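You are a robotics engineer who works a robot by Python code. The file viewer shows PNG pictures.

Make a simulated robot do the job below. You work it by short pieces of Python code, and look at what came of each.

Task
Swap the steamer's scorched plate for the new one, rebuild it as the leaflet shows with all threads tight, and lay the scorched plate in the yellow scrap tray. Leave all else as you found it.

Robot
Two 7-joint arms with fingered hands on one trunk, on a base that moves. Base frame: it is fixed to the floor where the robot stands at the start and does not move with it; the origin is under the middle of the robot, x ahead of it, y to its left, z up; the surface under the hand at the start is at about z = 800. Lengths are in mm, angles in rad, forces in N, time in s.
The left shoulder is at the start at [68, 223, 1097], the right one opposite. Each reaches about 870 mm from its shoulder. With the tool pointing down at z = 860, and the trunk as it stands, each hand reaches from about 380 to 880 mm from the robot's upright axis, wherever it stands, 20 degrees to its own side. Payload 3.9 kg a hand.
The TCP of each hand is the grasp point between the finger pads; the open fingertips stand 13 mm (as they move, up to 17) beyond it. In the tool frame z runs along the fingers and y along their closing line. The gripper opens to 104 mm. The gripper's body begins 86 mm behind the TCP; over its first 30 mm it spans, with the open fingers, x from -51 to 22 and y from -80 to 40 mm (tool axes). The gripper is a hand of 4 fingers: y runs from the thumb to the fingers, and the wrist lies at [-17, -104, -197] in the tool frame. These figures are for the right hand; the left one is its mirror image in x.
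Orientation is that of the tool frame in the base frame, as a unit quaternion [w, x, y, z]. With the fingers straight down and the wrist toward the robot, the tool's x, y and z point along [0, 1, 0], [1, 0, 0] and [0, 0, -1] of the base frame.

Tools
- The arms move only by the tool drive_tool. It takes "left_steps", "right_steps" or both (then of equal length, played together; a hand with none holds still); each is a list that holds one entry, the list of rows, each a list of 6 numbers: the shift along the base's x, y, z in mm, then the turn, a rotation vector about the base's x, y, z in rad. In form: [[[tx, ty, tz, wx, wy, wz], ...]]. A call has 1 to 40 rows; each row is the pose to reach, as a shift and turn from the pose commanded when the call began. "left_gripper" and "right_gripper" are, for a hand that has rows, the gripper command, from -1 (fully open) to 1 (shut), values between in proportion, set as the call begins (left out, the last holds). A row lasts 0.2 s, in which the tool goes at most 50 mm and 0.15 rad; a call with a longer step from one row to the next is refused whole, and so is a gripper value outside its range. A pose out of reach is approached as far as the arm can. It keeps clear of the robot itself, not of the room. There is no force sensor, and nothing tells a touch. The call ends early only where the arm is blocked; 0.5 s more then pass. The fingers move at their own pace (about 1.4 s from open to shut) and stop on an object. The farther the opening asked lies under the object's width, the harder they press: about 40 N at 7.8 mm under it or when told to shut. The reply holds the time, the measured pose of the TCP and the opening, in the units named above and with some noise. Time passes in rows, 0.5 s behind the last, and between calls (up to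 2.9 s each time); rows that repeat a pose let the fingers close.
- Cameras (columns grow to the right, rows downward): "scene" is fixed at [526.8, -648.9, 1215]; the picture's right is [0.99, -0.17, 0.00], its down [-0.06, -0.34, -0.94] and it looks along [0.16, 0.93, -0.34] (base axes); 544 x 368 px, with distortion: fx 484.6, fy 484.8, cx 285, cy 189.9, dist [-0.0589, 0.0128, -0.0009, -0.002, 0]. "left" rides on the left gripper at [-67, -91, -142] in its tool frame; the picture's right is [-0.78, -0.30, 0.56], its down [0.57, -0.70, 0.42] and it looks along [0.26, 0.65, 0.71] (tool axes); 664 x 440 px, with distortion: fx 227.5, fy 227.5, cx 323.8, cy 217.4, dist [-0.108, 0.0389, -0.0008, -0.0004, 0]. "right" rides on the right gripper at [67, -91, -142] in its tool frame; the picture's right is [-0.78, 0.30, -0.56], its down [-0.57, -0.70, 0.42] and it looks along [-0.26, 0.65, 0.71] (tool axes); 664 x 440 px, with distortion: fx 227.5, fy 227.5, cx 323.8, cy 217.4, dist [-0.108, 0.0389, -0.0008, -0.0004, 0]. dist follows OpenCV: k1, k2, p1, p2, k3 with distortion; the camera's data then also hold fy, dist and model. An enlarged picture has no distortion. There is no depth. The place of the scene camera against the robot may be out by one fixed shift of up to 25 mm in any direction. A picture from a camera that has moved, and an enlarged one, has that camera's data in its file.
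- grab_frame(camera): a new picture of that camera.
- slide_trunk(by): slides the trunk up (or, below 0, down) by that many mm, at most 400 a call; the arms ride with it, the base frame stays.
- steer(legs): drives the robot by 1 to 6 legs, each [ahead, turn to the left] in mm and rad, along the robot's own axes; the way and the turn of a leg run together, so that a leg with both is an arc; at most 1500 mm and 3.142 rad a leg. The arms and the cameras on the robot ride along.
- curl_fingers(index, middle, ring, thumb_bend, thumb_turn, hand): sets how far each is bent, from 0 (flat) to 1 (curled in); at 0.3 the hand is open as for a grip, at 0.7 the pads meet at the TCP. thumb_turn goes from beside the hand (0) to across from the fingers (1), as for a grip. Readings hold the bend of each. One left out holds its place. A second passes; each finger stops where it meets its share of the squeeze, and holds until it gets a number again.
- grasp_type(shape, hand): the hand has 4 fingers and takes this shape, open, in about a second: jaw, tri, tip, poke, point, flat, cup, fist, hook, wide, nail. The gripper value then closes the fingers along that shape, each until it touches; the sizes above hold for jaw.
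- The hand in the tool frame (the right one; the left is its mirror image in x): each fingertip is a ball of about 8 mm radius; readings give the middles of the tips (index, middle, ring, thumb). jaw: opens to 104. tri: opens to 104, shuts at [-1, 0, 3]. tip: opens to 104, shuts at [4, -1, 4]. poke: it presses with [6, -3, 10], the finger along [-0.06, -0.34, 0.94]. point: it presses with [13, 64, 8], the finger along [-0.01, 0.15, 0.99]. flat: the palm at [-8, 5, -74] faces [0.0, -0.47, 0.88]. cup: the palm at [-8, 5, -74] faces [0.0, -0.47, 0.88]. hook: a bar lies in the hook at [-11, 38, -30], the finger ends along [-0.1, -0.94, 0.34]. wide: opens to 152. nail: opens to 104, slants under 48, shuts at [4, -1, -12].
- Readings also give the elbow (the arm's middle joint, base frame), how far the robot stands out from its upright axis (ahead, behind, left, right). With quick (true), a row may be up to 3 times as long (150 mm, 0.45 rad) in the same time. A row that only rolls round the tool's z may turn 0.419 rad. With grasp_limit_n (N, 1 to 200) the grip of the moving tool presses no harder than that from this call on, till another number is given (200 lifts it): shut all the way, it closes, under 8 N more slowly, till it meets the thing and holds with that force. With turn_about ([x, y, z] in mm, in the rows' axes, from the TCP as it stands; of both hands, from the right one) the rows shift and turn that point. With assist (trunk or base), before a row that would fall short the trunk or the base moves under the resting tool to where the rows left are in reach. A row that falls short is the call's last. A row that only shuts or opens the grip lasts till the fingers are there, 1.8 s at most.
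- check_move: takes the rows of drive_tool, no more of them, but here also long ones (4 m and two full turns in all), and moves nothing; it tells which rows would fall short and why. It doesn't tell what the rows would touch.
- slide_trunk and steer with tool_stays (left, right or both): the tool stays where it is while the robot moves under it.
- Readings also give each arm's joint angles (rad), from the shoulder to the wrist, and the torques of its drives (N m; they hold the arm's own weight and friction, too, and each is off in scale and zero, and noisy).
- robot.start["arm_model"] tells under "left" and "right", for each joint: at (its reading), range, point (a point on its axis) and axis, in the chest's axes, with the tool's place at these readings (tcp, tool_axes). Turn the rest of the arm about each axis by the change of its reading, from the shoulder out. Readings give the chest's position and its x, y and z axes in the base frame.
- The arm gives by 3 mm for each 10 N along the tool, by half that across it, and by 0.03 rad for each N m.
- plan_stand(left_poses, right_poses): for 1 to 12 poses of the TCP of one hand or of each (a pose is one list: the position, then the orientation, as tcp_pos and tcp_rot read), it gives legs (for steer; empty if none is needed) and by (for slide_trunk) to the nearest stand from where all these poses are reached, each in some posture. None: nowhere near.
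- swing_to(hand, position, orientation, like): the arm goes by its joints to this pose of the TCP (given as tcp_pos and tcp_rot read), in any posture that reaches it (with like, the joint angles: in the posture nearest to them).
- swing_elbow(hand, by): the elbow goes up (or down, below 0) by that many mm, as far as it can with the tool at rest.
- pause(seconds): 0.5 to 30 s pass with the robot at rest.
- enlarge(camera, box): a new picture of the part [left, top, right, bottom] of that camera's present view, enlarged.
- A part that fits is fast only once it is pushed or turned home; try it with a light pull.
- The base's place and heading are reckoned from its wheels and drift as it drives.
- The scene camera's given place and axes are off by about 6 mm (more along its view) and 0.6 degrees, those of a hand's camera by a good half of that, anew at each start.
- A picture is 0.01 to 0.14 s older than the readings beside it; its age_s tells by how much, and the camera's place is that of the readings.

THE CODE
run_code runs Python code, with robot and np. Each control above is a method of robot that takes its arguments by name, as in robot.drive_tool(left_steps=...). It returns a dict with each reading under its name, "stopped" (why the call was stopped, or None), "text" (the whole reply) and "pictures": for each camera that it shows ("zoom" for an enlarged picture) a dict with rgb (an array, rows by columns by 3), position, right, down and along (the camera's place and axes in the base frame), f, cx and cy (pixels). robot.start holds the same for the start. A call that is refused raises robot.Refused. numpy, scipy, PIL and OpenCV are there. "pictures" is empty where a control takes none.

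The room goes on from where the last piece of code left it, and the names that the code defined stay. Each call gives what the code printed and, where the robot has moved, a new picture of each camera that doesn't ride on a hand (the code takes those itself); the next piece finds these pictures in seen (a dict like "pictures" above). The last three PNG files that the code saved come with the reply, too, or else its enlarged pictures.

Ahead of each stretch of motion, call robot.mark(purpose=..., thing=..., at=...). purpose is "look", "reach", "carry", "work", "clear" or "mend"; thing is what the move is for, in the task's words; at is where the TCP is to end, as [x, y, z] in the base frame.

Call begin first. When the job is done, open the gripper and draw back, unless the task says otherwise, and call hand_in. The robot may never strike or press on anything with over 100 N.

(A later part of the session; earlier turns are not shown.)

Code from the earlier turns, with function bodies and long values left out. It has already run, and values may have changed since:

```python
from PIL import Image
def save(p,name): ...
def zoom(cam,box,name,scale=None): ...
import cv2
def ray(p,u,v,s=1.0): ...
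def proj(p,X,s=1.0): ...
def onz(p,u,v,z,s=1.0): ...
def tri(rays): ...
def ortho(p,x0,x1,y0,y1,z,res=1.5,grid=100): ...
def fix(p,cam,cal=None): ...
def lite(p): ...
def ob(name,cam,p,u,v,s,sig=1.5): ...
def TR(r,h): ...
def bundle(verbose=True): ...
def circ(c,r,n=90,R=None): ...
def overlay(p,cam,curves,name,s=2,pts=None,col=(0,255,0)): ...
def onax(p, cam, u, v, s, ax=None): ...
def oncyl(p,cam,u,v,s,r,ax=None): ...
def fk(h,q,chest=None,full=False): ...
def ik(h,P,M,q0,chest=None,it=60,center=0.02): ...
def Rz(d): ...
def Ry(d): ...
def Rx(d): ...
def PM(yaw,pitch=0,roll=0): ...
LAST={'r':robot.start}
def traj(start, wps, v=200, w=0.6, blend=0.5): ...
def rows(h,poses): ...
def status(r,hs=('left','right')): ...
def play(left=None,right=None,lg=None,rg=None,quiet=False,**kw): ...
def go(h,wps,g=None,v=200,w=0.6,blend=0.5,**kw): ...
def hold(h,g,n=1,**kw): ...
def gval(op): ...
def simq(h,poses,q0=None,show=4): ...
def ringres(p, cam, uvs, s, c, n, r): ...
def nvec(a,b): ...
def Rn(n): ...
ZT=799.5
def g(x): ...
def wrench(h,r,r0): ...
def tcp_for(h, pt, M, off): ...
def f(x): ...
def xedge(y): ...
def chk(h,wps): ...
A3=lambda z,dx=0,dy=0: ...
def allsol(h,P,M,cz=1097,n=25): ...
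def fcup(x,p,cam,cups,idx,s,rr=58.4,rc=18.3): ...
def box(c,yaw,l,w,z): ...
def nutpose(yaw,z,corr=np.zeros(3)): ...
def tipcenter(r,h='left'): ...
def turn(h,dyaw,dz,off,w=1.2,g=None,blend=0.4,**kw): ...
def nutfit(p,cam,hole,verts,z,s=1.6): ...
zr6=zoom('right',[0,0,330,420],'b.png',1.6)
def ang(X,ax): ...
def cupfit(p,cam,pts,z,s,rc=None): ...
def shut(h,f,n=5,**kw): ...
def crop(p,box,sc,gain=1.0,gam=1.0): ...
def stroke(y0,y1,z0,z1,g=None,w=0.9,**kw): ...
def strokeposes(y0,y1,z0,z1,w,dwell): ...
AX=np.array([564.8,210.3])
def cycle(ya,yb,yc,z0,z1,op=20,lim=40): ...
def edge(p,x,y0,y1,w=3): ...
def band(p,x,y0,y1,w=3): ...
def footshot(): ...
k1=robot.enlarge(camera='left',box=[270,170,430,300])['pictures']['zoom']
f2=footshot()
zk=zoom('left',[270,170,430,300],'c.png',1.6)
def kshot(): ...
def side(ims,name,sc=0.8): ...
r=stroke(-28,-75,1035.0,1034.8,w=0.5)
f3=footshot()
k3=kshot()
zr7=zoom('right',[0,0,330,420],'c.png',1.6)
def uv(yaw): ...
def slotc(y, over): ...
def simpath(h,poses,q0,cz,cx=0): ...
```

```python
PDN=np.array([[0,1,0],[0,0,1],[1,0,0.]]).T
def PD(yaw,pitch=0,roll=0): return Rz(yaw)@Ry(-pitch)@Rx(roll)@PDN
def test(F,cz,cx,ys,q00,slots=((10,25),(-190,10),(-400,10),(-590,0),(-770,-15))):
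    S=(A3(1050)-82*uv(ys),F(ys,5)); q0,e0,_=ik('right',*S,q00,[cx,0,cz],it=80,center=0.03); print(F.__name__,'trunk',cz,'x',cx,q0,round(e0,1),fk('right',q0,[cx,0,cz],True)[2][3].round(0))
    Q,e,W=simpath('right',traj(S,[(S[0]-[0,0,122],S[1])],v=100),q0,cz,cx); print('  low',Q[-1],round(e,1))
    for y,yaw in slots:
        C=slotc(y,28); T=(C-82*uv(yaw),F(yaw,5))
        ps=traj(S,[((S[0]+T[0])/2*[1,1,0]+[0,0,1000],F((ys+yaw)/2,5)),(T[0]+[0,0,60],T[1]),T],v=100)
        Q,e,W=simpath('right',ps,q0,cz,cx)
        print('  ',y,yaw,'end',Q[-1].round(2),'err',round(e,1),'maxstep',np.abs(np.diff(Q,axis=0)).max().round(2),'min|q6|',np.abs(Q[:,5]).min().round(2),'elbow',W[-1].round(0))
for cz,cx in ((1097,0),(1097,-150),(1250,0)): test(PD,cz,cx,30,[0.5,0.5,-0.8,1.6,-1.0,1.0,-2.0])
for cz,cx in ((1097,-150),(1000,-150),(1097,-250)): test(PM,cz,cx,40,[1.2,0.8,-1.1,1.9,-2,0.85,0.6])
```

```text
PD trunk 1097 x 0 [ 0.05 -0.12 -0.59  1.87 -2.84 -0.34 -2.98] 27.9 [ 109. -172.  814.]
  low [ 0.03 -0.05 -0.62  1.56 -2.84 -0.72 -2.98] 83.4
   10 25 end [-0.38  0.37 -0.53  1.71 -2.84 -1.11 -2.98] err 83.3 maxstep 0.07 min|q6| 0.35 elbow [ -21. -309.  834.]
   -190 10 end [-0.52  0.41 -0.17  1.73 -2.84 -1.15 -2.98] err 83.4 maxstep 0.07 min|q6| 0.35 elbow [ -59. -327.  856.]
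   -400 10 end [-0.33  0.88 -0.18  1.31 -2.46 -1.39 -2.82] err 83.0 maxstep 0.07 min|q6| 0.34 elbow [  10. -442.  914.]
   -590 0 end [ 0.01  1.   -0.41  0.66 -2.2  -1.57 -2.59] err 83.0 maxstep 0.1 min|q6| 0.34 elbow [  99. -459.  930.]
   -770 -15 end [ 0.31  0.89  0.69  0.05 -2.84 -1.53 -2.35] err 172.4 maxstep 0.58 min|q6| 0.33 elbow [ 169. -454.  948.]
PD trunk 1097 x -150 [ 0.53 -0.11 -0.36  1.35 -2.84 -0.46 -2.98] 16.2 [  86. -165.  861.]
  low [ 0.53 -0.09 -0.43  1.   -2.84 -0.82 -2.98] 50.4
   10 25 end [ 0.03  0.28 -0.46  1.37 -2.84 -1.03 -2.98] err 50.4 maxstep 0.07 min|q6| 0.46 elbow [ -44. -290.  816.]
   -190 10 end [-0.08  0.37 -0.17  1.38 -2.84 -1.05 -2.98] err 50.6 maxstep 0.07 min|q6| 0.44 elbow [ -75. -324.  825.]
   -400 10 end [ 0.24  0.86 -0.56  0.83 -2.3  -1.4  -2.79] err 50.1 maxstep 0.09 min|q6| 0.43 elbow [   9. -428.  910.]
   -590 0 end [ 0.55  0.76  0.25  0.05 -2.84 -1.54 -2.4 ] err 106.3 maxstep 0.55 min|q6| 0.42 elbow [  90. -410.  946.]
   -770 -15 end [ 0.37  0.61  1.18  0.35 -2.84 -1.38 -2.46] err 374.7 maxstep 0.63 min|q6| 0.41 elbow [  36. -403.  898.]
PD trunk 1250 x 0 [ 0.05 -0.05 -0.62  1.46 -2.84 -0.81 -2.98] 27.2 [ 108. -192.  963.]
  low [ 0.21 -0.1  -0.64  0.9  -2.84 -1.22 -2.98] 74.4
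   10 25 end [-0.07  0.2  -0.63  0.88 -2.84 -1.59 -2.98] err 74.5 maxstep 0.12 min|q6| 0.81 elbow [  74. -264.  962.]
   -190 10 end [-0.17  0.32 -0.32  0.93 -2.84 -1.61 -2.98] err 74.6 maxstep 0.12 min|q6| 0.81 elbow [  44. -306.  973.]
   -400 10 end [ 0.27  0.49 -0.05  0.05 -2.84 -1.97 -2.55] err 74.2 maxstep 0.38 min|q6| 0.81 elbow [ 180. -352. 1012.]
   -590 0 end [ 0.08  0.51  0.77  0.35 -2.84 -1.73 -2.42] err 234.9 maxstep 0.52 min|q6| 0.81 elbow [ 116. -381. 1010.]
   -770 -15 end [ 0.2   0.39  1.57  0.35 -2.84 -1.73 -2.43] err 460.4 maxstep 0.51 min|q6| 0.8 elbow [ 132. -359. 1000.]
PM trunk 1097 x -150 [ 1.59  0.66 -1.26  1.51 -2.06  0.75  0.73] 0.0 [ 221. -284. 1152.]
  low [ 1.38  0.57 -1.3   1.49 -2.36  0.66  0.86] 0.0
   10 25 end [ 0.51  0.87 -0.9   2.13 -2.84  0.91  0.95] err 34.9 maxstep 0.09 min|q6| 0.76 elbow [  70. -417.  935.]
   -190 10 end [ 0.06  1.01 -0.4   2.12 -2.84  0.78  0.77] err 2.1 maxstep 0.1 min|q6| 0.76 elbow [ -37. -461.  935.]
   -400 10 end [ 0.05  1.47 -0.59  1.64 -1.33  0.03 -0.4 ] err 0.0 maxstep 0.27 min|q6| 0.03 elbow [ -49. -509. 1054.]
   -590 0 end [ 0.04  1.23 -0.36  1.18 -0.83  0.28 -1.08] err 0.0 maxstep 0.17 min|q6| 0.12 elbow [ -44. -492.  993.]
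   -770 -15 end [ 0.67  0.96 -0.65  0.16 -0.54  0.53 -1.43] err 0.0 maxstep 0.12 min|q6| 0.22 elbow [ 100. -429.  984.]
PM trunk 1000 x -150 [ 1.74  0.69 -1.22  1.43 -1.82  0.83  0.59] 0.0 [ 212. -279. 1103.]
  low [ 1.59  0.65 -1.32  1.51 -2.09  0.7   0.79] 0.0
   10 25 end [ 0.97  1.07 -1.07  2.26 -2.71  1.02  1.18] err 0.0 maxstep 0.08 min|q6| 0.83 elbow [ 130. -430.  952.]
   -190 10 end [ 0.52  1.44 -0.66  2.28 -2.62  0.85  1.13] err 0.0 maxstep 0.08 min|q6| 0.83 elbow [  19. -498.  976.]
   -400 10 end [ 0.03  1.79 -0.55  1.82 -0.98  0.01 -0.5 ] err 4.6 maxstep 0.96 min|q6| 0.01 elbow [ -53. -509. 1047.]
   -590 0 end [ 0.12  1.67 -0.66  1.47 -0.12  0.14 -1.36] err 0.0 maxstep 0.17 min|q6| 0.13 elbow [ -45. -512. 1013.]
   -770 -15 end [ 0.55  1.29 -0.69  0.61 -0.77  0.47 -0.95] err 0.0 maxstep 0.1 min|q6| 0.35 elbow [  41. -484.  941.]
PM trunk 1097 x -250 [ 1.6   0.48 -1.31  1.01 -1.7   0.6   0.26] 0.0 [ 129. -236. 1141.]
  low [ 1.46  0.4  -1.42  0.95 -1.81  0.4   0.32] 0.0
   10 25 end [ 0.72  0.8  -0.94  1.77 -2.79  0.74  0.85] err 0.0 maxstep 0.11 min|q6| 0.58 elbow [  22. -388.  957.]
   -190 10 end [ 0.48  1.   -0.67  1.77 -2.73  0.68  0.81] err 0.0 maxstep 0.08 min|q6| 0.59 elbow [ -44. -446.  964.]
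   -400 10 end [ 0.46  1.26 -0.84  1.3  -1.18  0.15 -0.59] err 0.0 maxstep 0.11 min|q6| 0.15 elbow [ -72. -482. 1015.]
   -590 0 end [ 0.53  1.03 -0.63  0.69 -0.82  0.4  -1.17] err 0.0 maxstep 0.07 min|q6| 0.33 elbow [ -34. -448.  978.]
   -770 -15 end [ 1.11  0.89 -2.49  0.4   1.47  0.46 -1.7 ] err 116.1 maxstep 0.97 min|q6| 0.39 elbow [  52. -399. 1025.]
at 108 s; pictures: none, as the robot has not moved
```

```python
for cz,cx in ((1097,0),(1000,0),(1097,-120),(1000,-120)): test(PD,cz,cx,30,[0.5,0.3,-0.6,1.7,0,0.6,0.3])
for cz,cx in ((1097,0),(1000,0),(1097,-120),(1000,-120)): test(PM,cz,cx,40,[1.4,0.7,-1.5,2.1,0.5,-1.0,-1.8])
```

```text
PD trunk 1097 x 0 [-0.   -0.16 -0.88  2.    0.7   0.3  -1.  ] 0.0 [  88. -154.  815.]
  low [ 0.13  0.06 -1.    1.74  0.75  0.73 -0.86] 0.0
   10 25 end [-0.3   0.48 -0.94  1.84  0.43  1.12 -0.52] err 0.0 maxstep 0.07 min|q6| 0.31 elbow [  -6. -332.  838.]
   -190 10 end [-0.5   0.51 -0.55  1.87  0.44  1.17 -0.34] err 0.0 maxstep 0.07 min|q6| 0.3 elbow [ -55. -343.  861.]
   -400 10 end [-0.4   0.54 -0.1   1.51  0.35  1.24  0.23] err 0.0 maxstep 0.07 min|q6| 0.3 elbow [ -19. -366.  859.]
   -590 0 end [-0.08  0.64  0.06  0.92  0.39  1.36  0.44] err 0.0 maxstep 0.09 min|q6| 0.3 elbow [  77. -397.  864.]
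   -770 -15 end [ 0.46  0.82 -1.13  0.14  1.55  1.53  0.48] err 49.4 maxstep 0.71 min|q6| 0.3 elbow [ 208. -405.  913.]
PD trunk 1000 x 0 [-0.11 -0.38 -0.89  2.02  0.15  0.03 -0.67] 43.3 [ 64. -94. 740.]
  low [-0.02 -0.14 -0.89  1.93  0.57  0.38 -0.87] 48.0
   10 25 end [-0.53  0.33 -0.79  2.13  0.14  0.81 -0.34] err 47.9 maxstep 0.06 min|q6| 0.03 elbow [ -70. -289.  751.]
   -190 10 end [-0.69  0.22 -0.34  2.15  0.05  0.86 -0.04] err 48.9 maxstep 0.06 min|q6| 0.02 elbow [-104. -262.  765.]
   -400 10 end [-0.46  0.34  0.18  1.8   0.06  0.96  0.49] err 48.9 maxstep 0.08 min|q6| 0.01 elbow [ -41. -320.  748.]
   -590 0 end [-0.2   0.55  0.35  1.32  0.18  1.05  0.57] err 49.2 maxstep 0.08 min|q6| 0.0 elbow [  37. -383.  760.]
   -770 -15 end [0.31 0.83 0.14 0.41 0.4  1.29 0.54] err 49.6 maxstep 0.12 min|q6| 0.0 elbow [ 179. -434.  829.]
PD trunk 1097 x -120 [ 0.44 -0.07 -0.69  1.68  1.    0.43 -0.96] 0.0 [  92. -173.  845.]
  low [ 0.5   0.04 -0.92  1.37  0.92  0.82 -0.71] 0.0
   10 25 end [-0.01  0.38 -0.86  1.62  0.59  1.05 -0.45] err 0.0 maxstep 0.07 min|q6| 0.44 elbow [ -34. -311.  820.]
   -190 10 end [-0.16  0.46 -0.53  1.64  0.59  1.07 -0.34] err 0.0 maxstep 0.07 min|q6| 0.43 elbow [ -73. -338.  831.]
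   -400 10 end [-0.02  0.62 -0.28  1.21  0.53  1.21  0.17] err 0.0 maxstep 0.08 min|q6| 0.41 elbow [ -27. -384.  856.]
   -590 0 end [ 0.57  0.71 -1.3   0.22  1.53  1.6   0.43] err 12.5 maxstep 0.66 min|q6| 0.39 elbow [ 118. -373.  908.]
   -770 -15 end [ 0.65  0.78 -1.21  0.15  1.55  1.38  0.37] err 105.0 maxstep 0.59 min|q6| 0.39 elbow [ 133. -388.  935.]
PD trunk 1000 x -120 [ 0.4  -0.38 -0.47  1.75  0.68  0.06 -0.92] 15.8 [ 67. -94. 765.]
  low [ 0.45 -0.03 -0.74  1.63  0.99  0.52 -0.9 ] 12.6
   10 25 end [-0.13  0.34 -0.71  1.95  0.5   0.73 -0.45] err 16.1 maxstep 0.06 min|q6| 0.05 elbow [ -69. -301.  721.]
   -190 10 end [-0.28  0.33 -0.34  1.95  0.4   0.74 -0.25] err 17.0 maxstep 0.06 min|q6| 0.03 elbow [-108. -305.  727.]
   -400 10 end [-0.14  0.58 -0.03  1.57  0.4   0.91  0.24] err 16.5 maxstep 0.05 min|q6| 0.01 elbow [ -63. -381.  756.]
   -590 0 end [0.15 0.73 0.02 0.96 0.44 1.09 0.41] err 16.8 maxstep 0.08 min|q6| 0.0 elbow [  22. -413.  791.]
   -770 -15 end [ 0.71  0.89 -1.2   0.18  1.53  1.31  0.41] err 56.2 maxstep 0.63 min|q6| 0.0 elbow [ 139. -408.  867.]
PM trunk 1097 x 0 [ 1.54  0.74 -1.41  2.27  0.53 -1.12 -1.66] 0.0 [ 365. -310. 1140.]
  low [ 1.3   0.64 -1.6   2.15  0.15 -1.06 -1.58] 0.0
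   10 25 end [ 0.32  0.95 -1.5   2.38 -0.65 -1.13 -1.69] err 65.1 maxstep 0.11 min|q6| 1.13 elbow [ 156. -437.  918.]
   -190 10 end [-0.33  1.29 -0.8   2.43 -0.7  -0.82 -1.54] err 162.7 maxstep 0.18 min|q6| 0.81 elbow [  25. -493.  999.]
   -400 10 end [ 0.18  1.99 -1.19  2.04 -1.5  -0.49 -0.02] err 233.6 maxstep 0.27 min|q6| 0.38 elbow [  83. -498. 1191.]
   -590 0 end [ 0.04  1.92 -0.95  1.58 -2.01 -0.41  0.71] err 190.4 maxstep 0.31 min|q6| 0.07 elbow [  88. -503. 1175.]
   -770 -15 end [ 0.82  1.74 -1.78  1.43  1.73  0.35 -2.87] err 181.8 maxstep 0.65 min|q6| 0.01 elbow [ 130. -506. 1139.]
PM trunk 1000 x 0 [ 1.71  0.8  -1.24  2.25  0.87 -1.15 -1.77] 0.0 [ 354. -310. 1100.]
  low [ 1.5   0.72 -1.47  2.26  0.45 -1.1  -1.63] 0.0
   10 25 end [-0.09  0.67 -1.13  2.49 -0.52 -1.24 -2.33] err 137.0 maxstep 0.21 min|q6| 1.15 elbow [  55. -381.  756.]
   -190 10 end [-0.69  1.45 -0.28  2.49 -0.4  -0.86 -1.68] err 445.8 maxstep 0.37 min|q6| 0.78 elbow [  -0. -505.  972.]
   -400 10 end [-1.12  1.2   0.48  2.43  0.55 -0.28 -2.5 ] err 295.7 maxstep 0.33 min|q6| 0.28 elbow [ -90. -473.  987.]
   -590 0 end [-1.13  1.39  0.64  2.03  1.28 -0.17 -2.95] err 165.7 maxstep 0.3 min|q6| 0.17 elbow [ -44. -494. 1021.]
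   -770 -15 end [-0.64  1.53  0.28  1.53  1.56 -0.23 -2.98] err 141.4 maxstep 0.27 min|q6| 0.23 elbow [  28. -511. 1002.]
PM trunk 1097 x -120 [ 1.58  0.71 -1.45  1.91  0.66 -0.83 -1.85] 0.0 [ 247. -301. 1148.]
  low [ 1.35  0.61 -1.56  1.8   0.3  -0.75 -1.72] 0.0
   10 25 end [ 0.74  0.98 -1.55  2.18 -0.34 -0.98 -1.52] err 0.0 maxstep 0.07 min|q6| 0.83 elbow [ 130. -425.  978.]
   -190 10 end [ 0.48  1.36 -1.31  2.21 -0.4  -0.82 -1.35] err 0.0 maxstep 0.06 min|q6| 0.82 elbow [  43. -493. 1033.]
   -400 10 end [ 0.06  1.63 -0.67  1.73 -1.63 -0.06  0.01] err 0.4 maxstep 0.29 min|q6| 0.01 elbow [ -21. -512. 1096.]
   -590 0 end [-0.11  1.25 -0.25  1.28 -0.82  0.26 -1.09] err 0.0 maxstep 0.3 min|q6| 0.01 elbow [ -43. -496.  997.]
   -770 -15 end [ 0.41  1.17 -0.7   0.59 -0.39  0.36 -1.35] err 0.0 maxstep 0.1 min|q6| 0.01 elbow [  59. -473.  992.]
PM trunk 1000 x -120 [ 1.71  0.75 -1.31  1.89  0.95 -0.91 -2.01] 0.0 [ 239. -298. 1096.]
  low [ 1.52  0.69 -1.46  1.9   0.58 -0.82 -1.83] 0.0
   10 25 end [ 0.9   1.09 -1.47  2.42 -0.07 -1.1  -1.62] err 14.1 maxstep 0.07 min|q6| 0.91 elbow [ 144. -437.  932.]
   -190 10 end [ 0.46  1.53 -1.06  2.46 -0.08 -0.88 -1.54] err 56.0 maxstep 0.08 min|q6| 0.88 elbow [  27. -504.  981.]
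   -400 10 end [ 2.09  2.15 -2.55  2.   -1.12  0.01 -0.53] err 90.0 maxstep 0.43 min|q6| 0.0 elbow [ -76. -500. 1062.]
   -590 0 end [ 2.24  2.2  -2.55  1.87  0.71 -0.04 -2.32] err 190.4 maxstep 0.4 min|q6| 0.01 elbow [ -81. -500. 1049.]
   -770 -15 end [ 0.33  1.47 -0.52  1.17  1.57 -0.34 -2.98] err 21.9 maxstep 0.11 min|q6| 0.17 elbow [  22. -504.  971.]
at 108 s; pictures: none, as the robot has not moved
```

```python
def cupblobs(p,cam,z,c0,name=None):
    # top view round the plate; angle of the cup pattern by the strongest edge ring
    res=0.4; im=np.array(ortho(fix(p,cam),c0[0]-100,c0[0]+100,c0[1]-100,c0[1]+100,z,res=res,grid=0))
    if name: Image.fromarray(im).resize((750,750)).save(name)
    return im
def platefit(p,cam,z,c0,n=8,rr=58.4,rc=18.3,a0=None,dc=4):
    res=0.4; im=cupblobs(p,cam,z,c0); g=cv2.GaussianBlur(im.astype(np.float32).mean(2),(0,0),1.0); valid=cv2.erode((im.astype(int).sum(2)>0).astype(np.uint8),np.ones((7,7)))
    gy,gx=np.gradient(g); gx*=valid; gy*=valid; t=np.linspace(0,2*np.pi,48,endpoint=False)
    def score(x):
        a=np.radians(x[2])+np.arange(n)*2*np.pi/n; X=(x[0]+rr*np.cos(a))[:,None]+rc*np.cos(t); Y=(x[1]+rr*np.sin(a))[:,None]+rc*np.sin(t)
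        U=((c0[1]+100-Y)/res).astype(np.float32); V=((c0[0]+100-X)/res).astype(np.float32)
        d=-cv2.remap(gx,U,V,cv2.INTER_LINEAR)*np.sin(t)-cv2.remap(gy,U,V,cv2.INTER_LINEAR)*np.cos(t)
        return np.minimum(np.abs(d),6).mean()
    best=max(((score([c0[0]+dx,c0[1]+dy,a]),c0[0]+dx,c0[1]+dy,a) for dx in np.arange(-dc,dc+.1,1) for dy in np.arange(-dc,dc+.1,1) for a in (np.arange(0,360/n,1.0) if a0 is None else a0+np.arange(-6,6.1,1))))
    from scipy.optimize import minimize
    o=minimize(lambda x:-score(x),best[1:],method='Nelder-Mead',options={'initial_simplex':np.array(best[1:])+np.vstack([np.zeros(3),np.eye(3)*0.6])}); return o.x,-o.fun
for k in (k1,zk,k3): print(platefit(k,'left',1018,AX))
Image.fromarray(k3['rgb']).resize((1062,705)).save('a.png')
```

```text
(array([567.66, 210.18,   2.38]), np.float64(2.3591846124976352))
(array([567.17, 212.19,  33.86]), np.float64(2.3630444719446904))
(array([567.91, 211.07,  17.16]), np.float64(2.3232449561939483))
at 108 s; pictures: a.png
```

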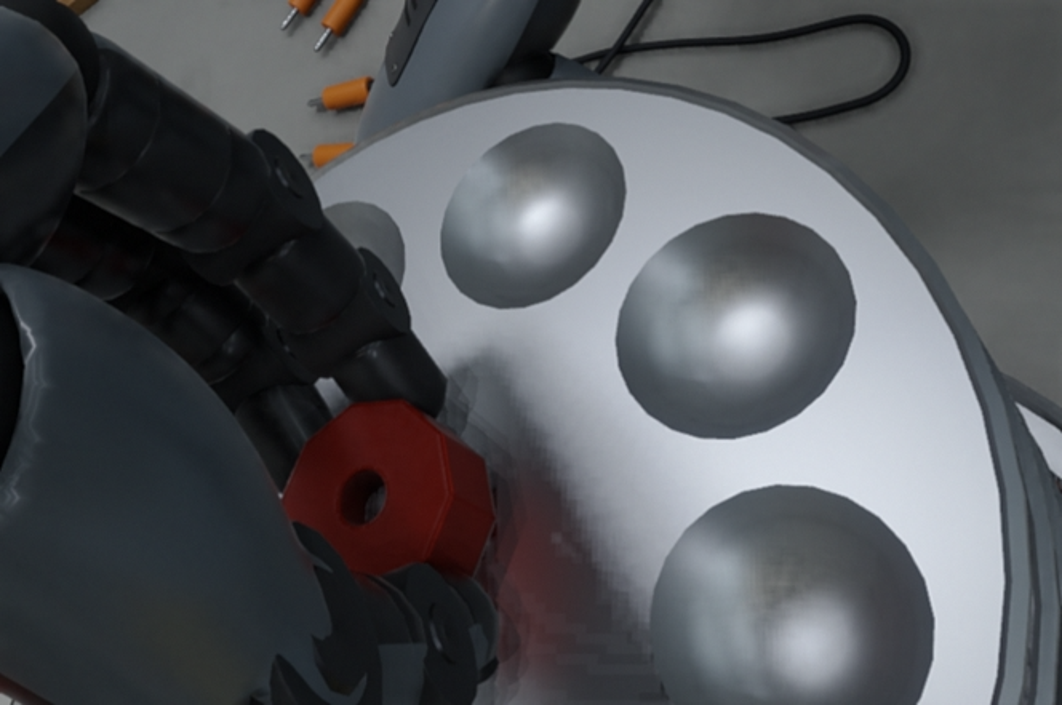

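```python
robot.mark(purpose='work',thing='red nut',at=list(A3(1035)))
r=stroke(-75,-15,1034.8,1035.2,w=1.0); print(r['left_fingertips'],tipcenter(r),r['left_joint torques'])
k4=kshot(); print(platefit(k4,'left',1018,AX)); side([k3,k4],'b.png')
```

```text
left P [ 564.1  208.9 1035.1] err [-0.4 -0.2  0.5] [-0.2 -0.5 -0.1] open 23.1 q [-0.62, 2.35, 0.81, 2.05, 1.76, -0.75, 0.72] elbow [165.0, 423.4, 1279.7]
t 109.8 chest [-1.4, -1.2, 1098.8] stopped None
[[-8.5, 17.5, 2.5], [10.1, 19.1, 3.0], [30.2, -5.3, -64.6], [-0.1, -19.9, 3.1]] (array([2.35, 0.29, 0.  ]), np.float64(20.341306503244592), np.float64(2.8666666666666667)) [10.12, 1.49, 4.23, -6.19, -2.45, 0.07, -0.16]
(array([566.67, 213.05,  29.17]), np.float64(2.39509739208694))
at 110 s; pictures: scene, b.png
```

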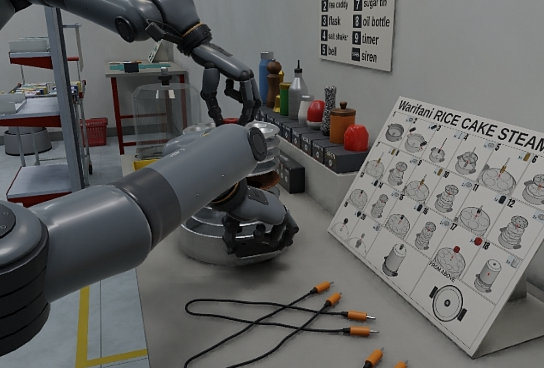

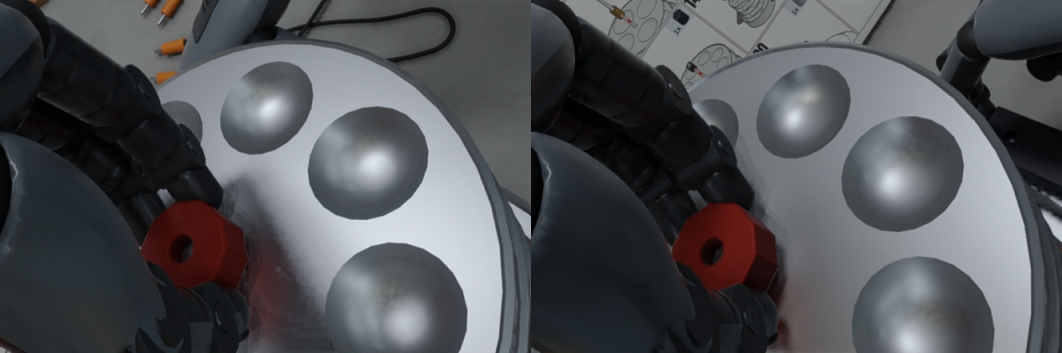

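```python
zr8=robot.enlarge(camera='right',box=[0,0,330,420])['pictures']['zoom']; side([zr7,zr8],'a.png',0.85)
```

```text
at 110 s; pictures: a.png
```

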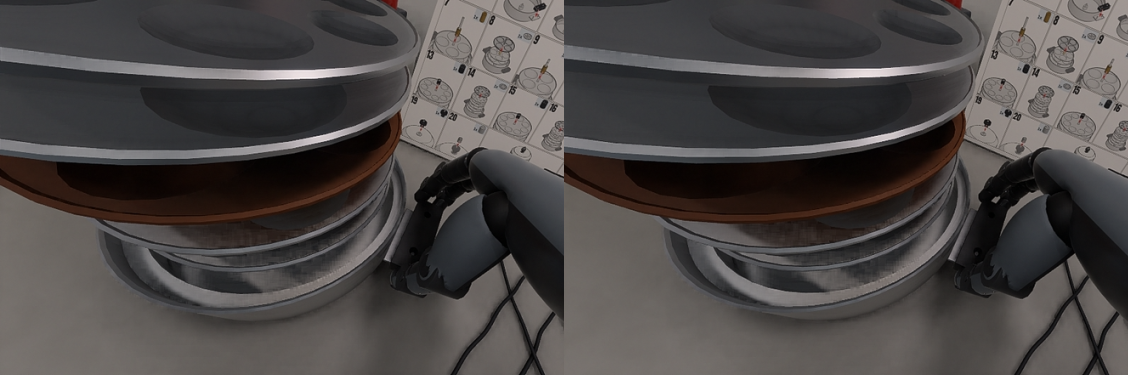

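```python
def rshot(): return robot.enlarge(camera='right',box=[0,0,330,420])['pictures']['zoom']
r=stroke(-15,42,1035.2,1035.5,w=1.0); print(r['left_fingertips'],tipcenter(r))
k5=kshot(); print(platefit(k5,'left',1018,AX)); zr9=rshot(); side([zr8,zr9],'a.png',0.85)
zw=zoom('scene',[185,85,285,155],'b.png',2)
```

```text
left P [ 565.5  209.5 1034.2] err [-0.  -0.1 -0.7] [-0.  -0.4 -0.2] open 23.2 q [-0.81, 2.56, 1.04, 1.99, 1.54, -1.35, 1.84] elbow [215.0, 380.0, 1287.7]
t 111.8 chest [-1.2, -1.3, 1098.4] stopped None
[[-8.5, 17.5, 2.5], [11.2, 17.7, 3.4], [30.2, -5.3, -64.6], [0.2, -20.5, 2.8]] (array([ 1.53, -0.2 ,  0.  ]), np.float64(20.344149552407334), np.float64(2.9))
(array([564.47, 214.31,  40.32]), np.float64(2.3114988037708546))
5.28 times; it has an f, cx and cy of its own (371, 544, 3)
at 112 s; pictures: scene, a.png, b.png
```

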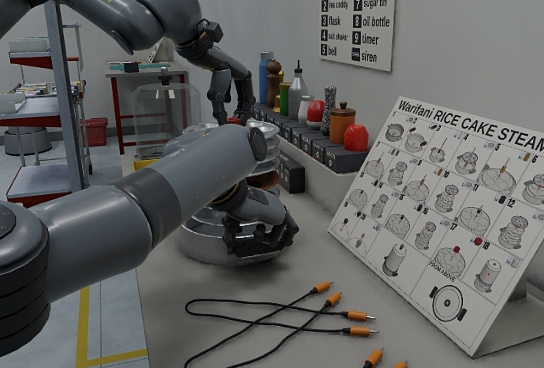

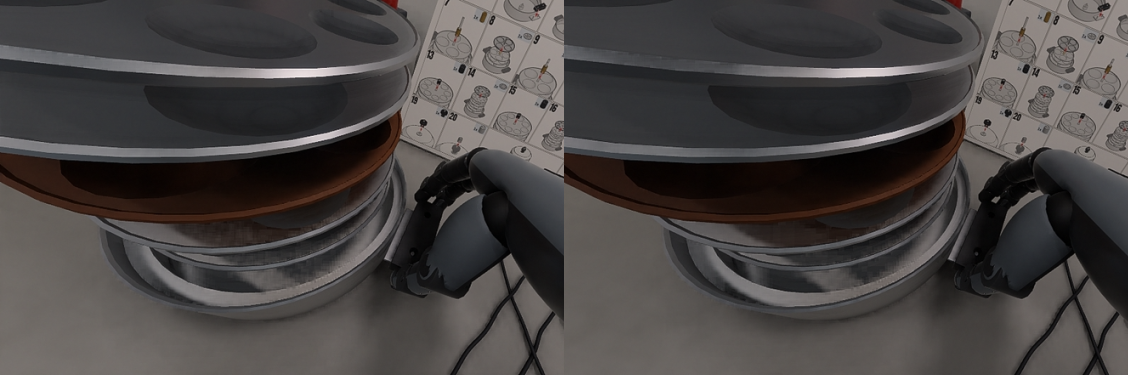

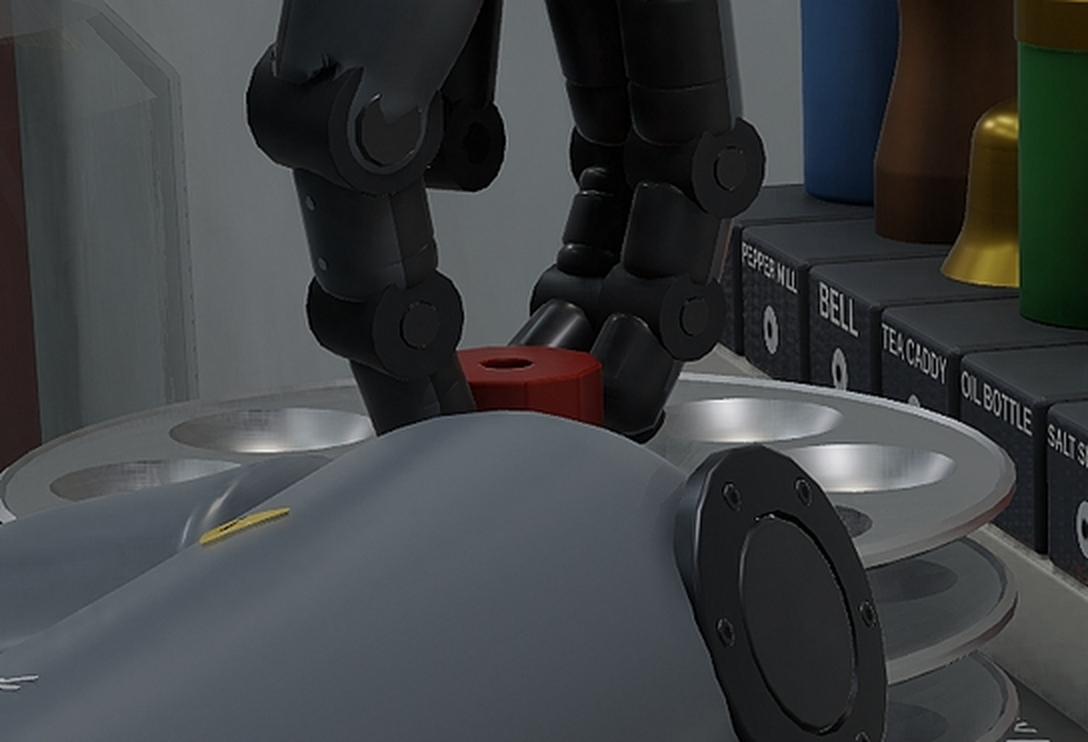

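```python
def wshot(): return robot.enlarge(camera='scene',box=[185,85,285,155])['pictures']['zoom']
def redmask(p):
    a=p['rgb'].astype(int); return (a[...,0]>a[...,1]*1.8+10)&(a[...,0]>a[...,2]*1.8+10)&(a[...,0]>45)
def nuttop(p):
    m=redmask(p)[60:230,238:268]; v=np.median([np.argmax(m[:,i]) for i in range(m.shape[1]) if m[:,i].any()])+60
    return onax(p,'scene',252,v-0.5,1)[1]-3.5
def lowdiff(a,b):
    A=cv2.GaussianBlur(a['rgb'].astype(np.float32).mean(2),(0,0),2)[100:235,60:430]; B=cv2.GaussianBlur(b['rgb'].astype(np.float32).mean(2),(0,0),2)[100:235,60:430]; return round(float(np.abs(A/A.mean()-B/B.mean()).mean()),3)
print(nuttop(zw),lowdiff(zr7,zr8),lowdiff(zr8,zr9),lowdiff(zr6,zr9))
NUT=117; zn=1037.0
def cyc(op=21):
    global NUT,zn
    r=play(left=strokeposes(42,-78,zn,zn,1.5,3),lg=gval(42),quiet=True)
    r=play(left=strokeposes(-78,42,zn,zn+1.6,1.3,2),lg=gval(op),quiet=True); NUT+=120
    w=wshot(); k=kshot(); rr=rshot(); h=nuttop(w)
    print(NUT,'top %.1f'%h,'tcp',TR(r,'left')[0],'open',r['left_opening'],tipcenter(r)[0][:2],'p7',platefit(k,'left',1018,AX)[0][2].round(0),'low',lowdiff(zr9,rr),'t',r['clock'])
    zn+=0.42
    return w,k,rr,h
for i in range(2): w,k,rr,h=cyc()
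side([zr9,rr],'a.png',0.85); overlay(w,'scene',[],'b.png',2); overlay(k,'left',[],'c.png',1.6)
```

```text
1036.3060609026638 0.105 0.05 0.656
237 top 1037.7 tcp [ 565.1  211.  1035.6] open 22.1 [-0.82 -0.19] p7 40.0 low 0.082 t 119.2
357 top 1038.0 tcp [ 565.7  209.8 1037.1] open 22.9 [-0.45 -1.33] p7 40.0 low 0.09 t 126.6
at 127 s; pictures: scene, a.png, b.png, c.png
```

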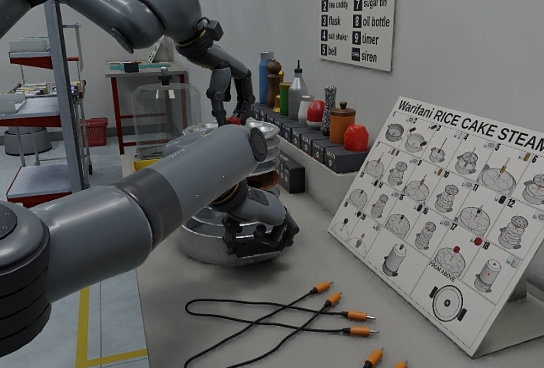

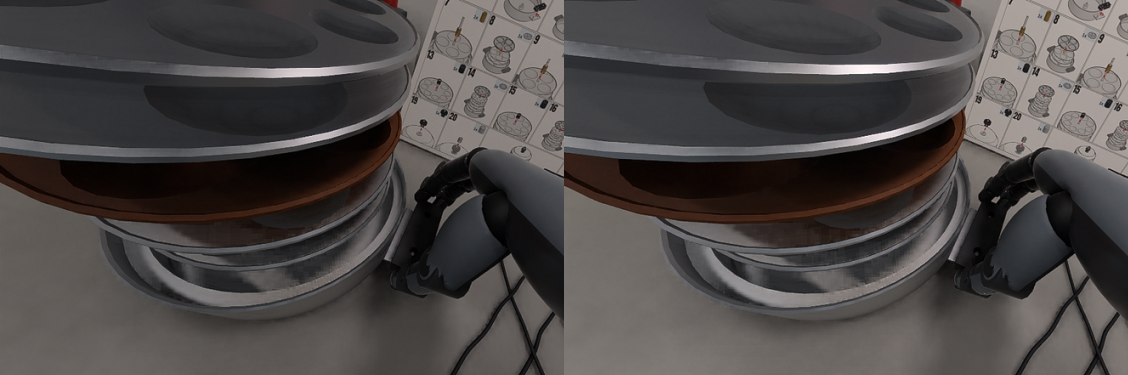

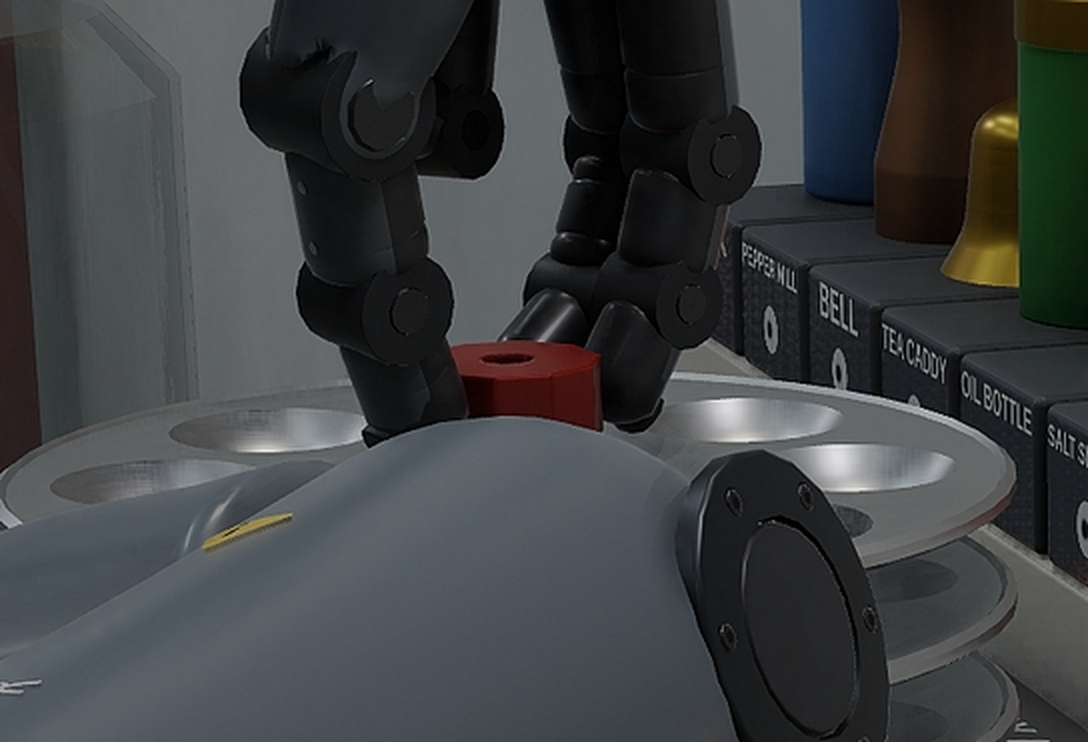

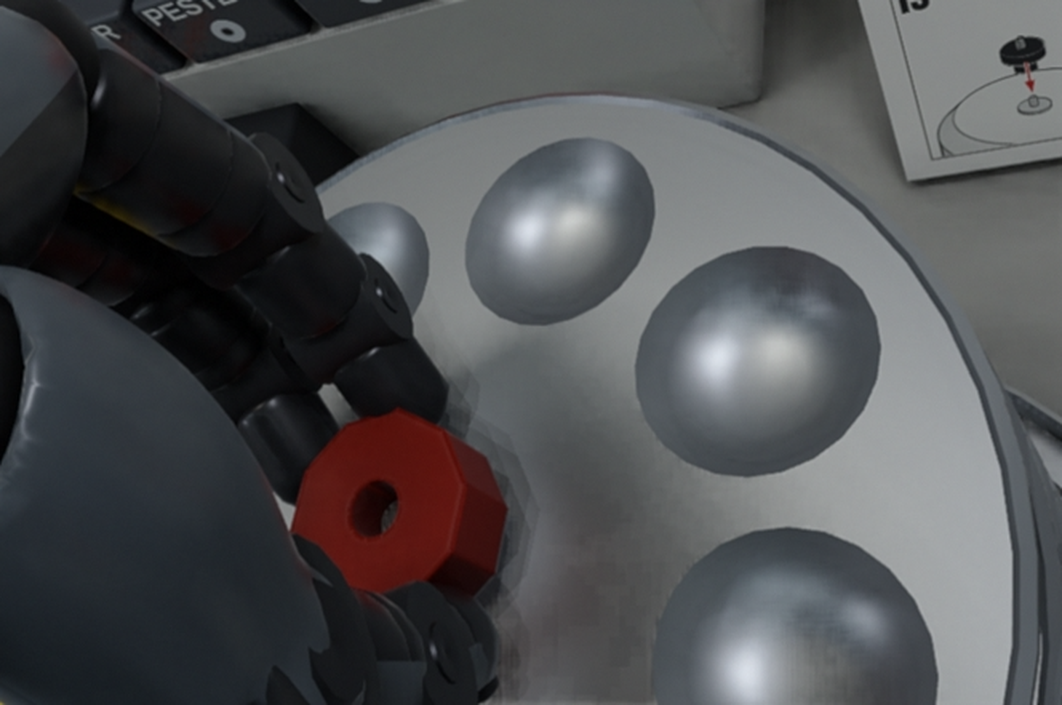

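```python
hprev=h
for i in range(5):
    w,k,rr,h=cyc()
    if h-hprev>1.0 or h-hprev<-0.3 or lowdiff(zr9,rr)>0.3 or not 18<LAST['r']['left_opening']<27: break
    hprev=h
overlay(w,'scene',[],'b.png',2); overlay(k,'left',[],'c.png',1.6)
```

```text
477 top 1038.0 tcp [ 567.6  209.8 1038.5] open 23.8 [3.49 0.11] p7 40.0 low 0.112 t 134.0
597 top 1038.7 tcp [ 564.7  210.1 1038.8] open 23.9 [0.15 0.7 ] p7 41.0 low 0.123 t 141.4
717 top 1038.7 tcp [ 567.7  210.6 1039.1] open 22.9 [ 2.29 -1.65] p7 40.0 low 0.125 t 148.8
837 top 1039.7 tcp [ 565.2  209.1 1037.8] open 25.1 [-0.1   0.79] p7 41.0 low 0.156 t 156.5
at 156 s; pictures: scene, b.png, c.png
```

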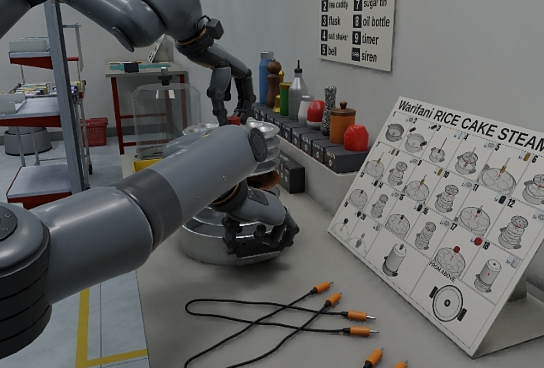

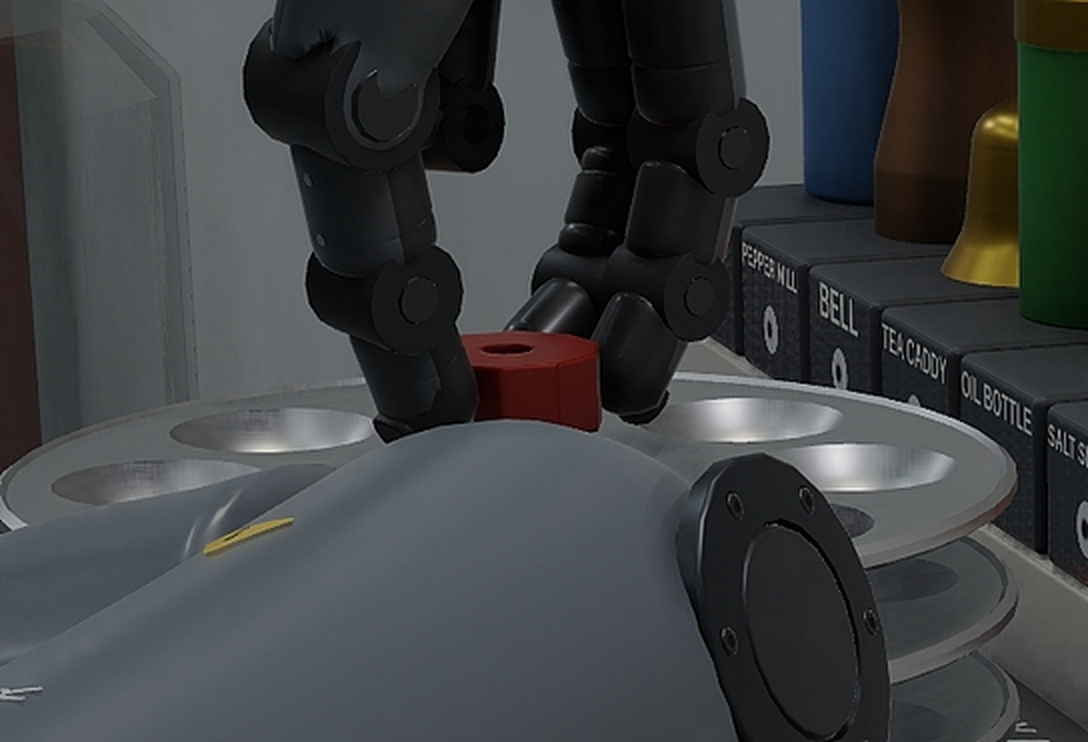

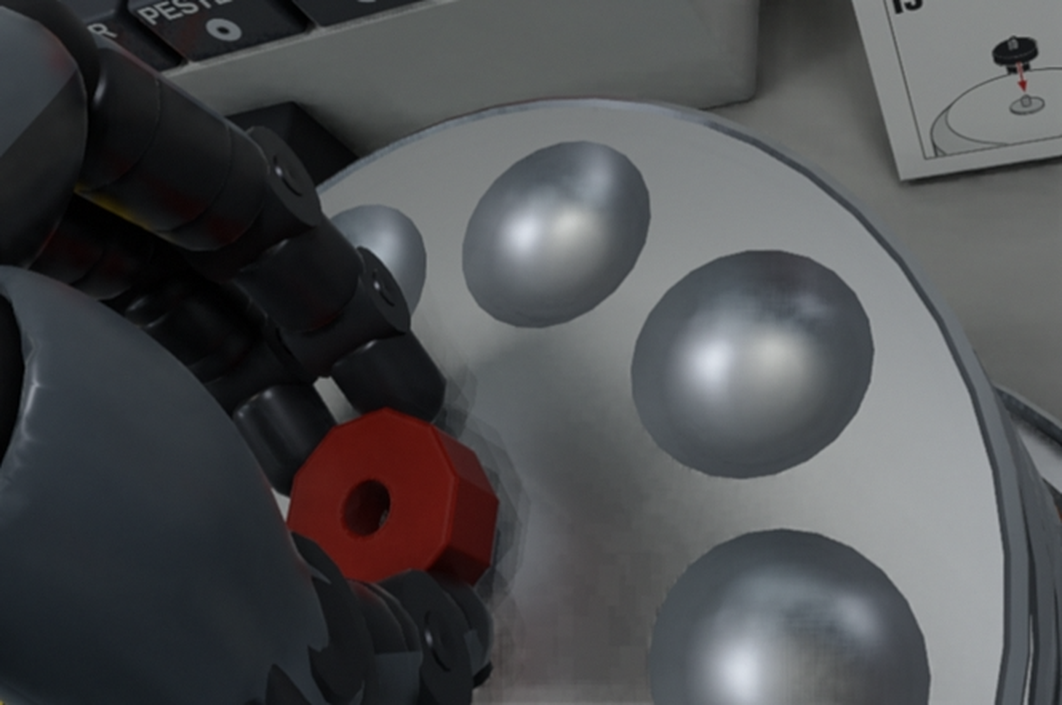

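```python
def nuthole(p):
    a=p['rgb'].astype(float)[...,0]; m=redmask(p); v0=np.median([np.argmax(m[60:230,i]) for i in range(245,262)])+60
    sub=a[int(v0)+3:int(v0)+14,236:272]; wgt=np.clip(np.median(sub)*0.7-sub,0,None); yy,xx=np.mgrid[:sub.shape[0],:sub.shape[1]]
    return onax(p,'scene',236+(xx*wgt).sum()/wgt.sum(),int(v0)+3+(yy*wgt).sum()/wgt.sum(),1)
print(nuthole(zw),nuthole(w))
def cyc(op=21,pull=3.2):
    global NUT,zn
    r=play(left=strokeposes(42,-78,zn,zn,1.9,3),lg=gval(42),quiet=True) if False else play(left=strokeposes(42,-78,zn,zn,1.5,3),lg=gval(42),quiet=True)
    r=play(left=strokeposes(-78,42,zn,zn+pull,1.4,2),lg=gval(op),quiet=True); NUT+=120
    w=wshot(); k=kshot(); rr=rshot(); h=nuthole(w)[1]
    print(NUT,'top %.2f'%h,'tcp',TR(r,'left')[0],'open',r['left_opening'],tipcenter(r)[0][:2],'p7',platefit(k,'left',1018,AX)[0][2].round(0),'low',lowdiff(zr9,rr),'t',r['clock'])
    zn+=0.42
    return w,k,rr,h
hprev=nuthole(w)[1]
for i in range(4):
    w,k,rr,h=cyc()
    if h-hprev>0.9 or h-hprev<0.1 or lowdiff(zr9,rr)>0.3 or not 18<LAST['r']['left_opening']<27: break
    hprev=h
overlay(w,'scene',[],'b.png',2); overlay(k,'left',[],'c.png',1.6)
```

```text
[  -0.04 1037.2 ] [   0.98 1040.51]
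957 top 1040.85 tcp [ 565.4  211.5 1040.4] open 21.9 [ 0.36 -1.02] p7 41.0 low 0.085 t 163.7
1077 top 1041.33 tcp [ 566.   209.5 1040.1] open 23.2 [1.01 0.26] p7 40.0 low 0.137 t 170.9
1197 top 1041.72 tcp [ 565.8  210.7 1040.5] open 22.8 [-1.69 -0.27] p7 41.0 low 0.117 t 178.3
1317 top 1042.12 tcp [ 566.8  209.5 1042. ] open 23.3 [ 1.35 -0.52] p7 40.0 low 0.138 t 185.5
at 185 s; pictures: scene, b.png, c.png
```

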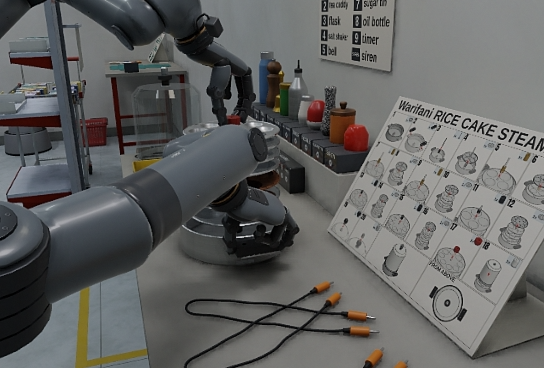

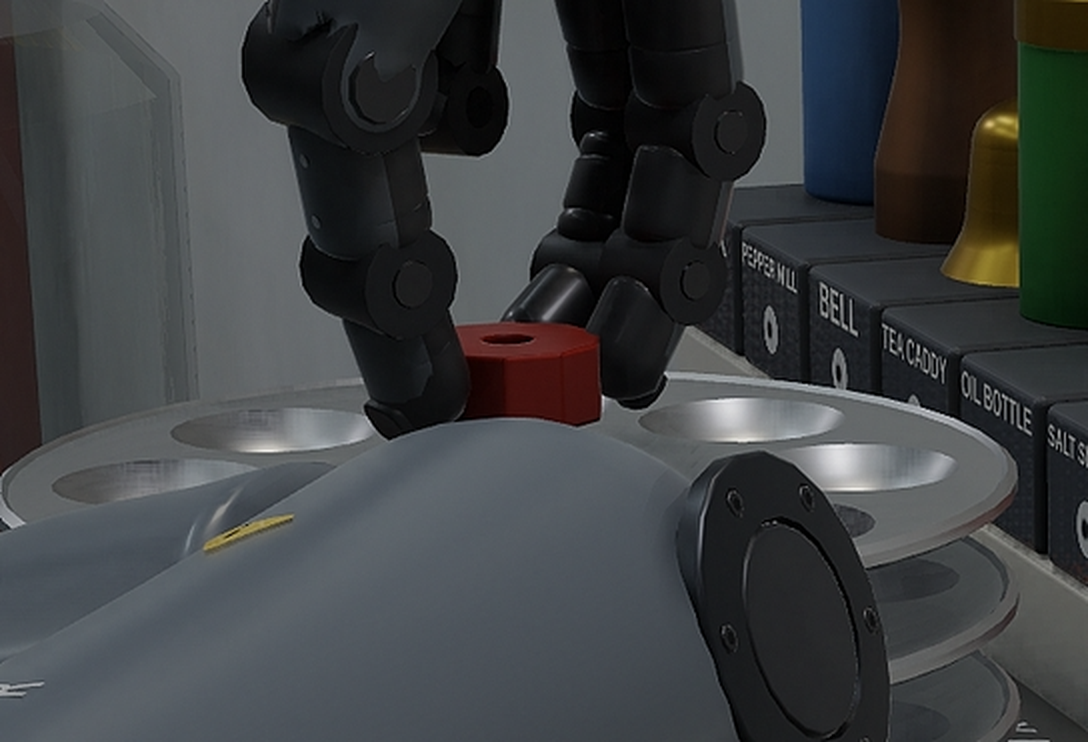

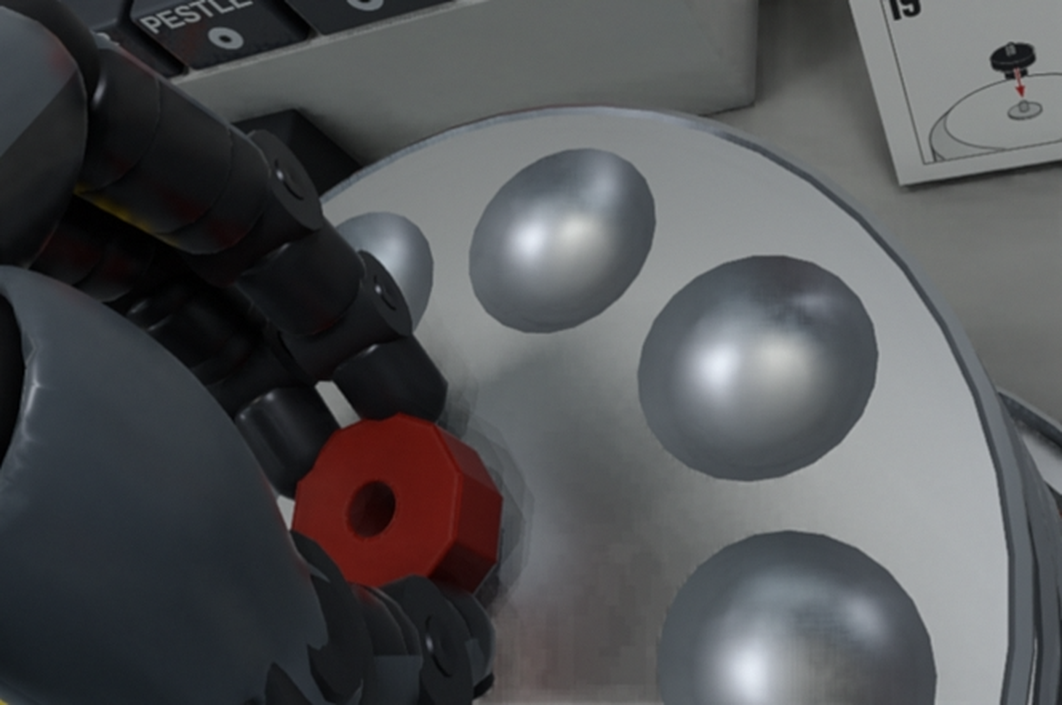

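```python
hprev=h
for i in range(10):
    w,k,rr,h=cyc()
    if h-hprev>0.9 or h-hprev<0.1 or lowdiff(zr9,rr)>0.3 or not 18<LAST['r']['left_opening']<27: break
    hprev=h
overlay(w,'scene',[],'b.png',2); overlay(k,'left',[],'c.png',1.6)
```

```text
1437 top 1042.57 tcp [ 565.7  209.7 1041.9] open 24.1 [0.69 0.5 ] p7 40.0 low 0.14 t 192.7
1557 top 1045.32 tcp [ 565.5  210.5 1043.2] open 24.1 [-0.02  0.99] p7 40.0 low 0.125 t 200.3
at 200 s; pictures: scene, b.png, c.png
```

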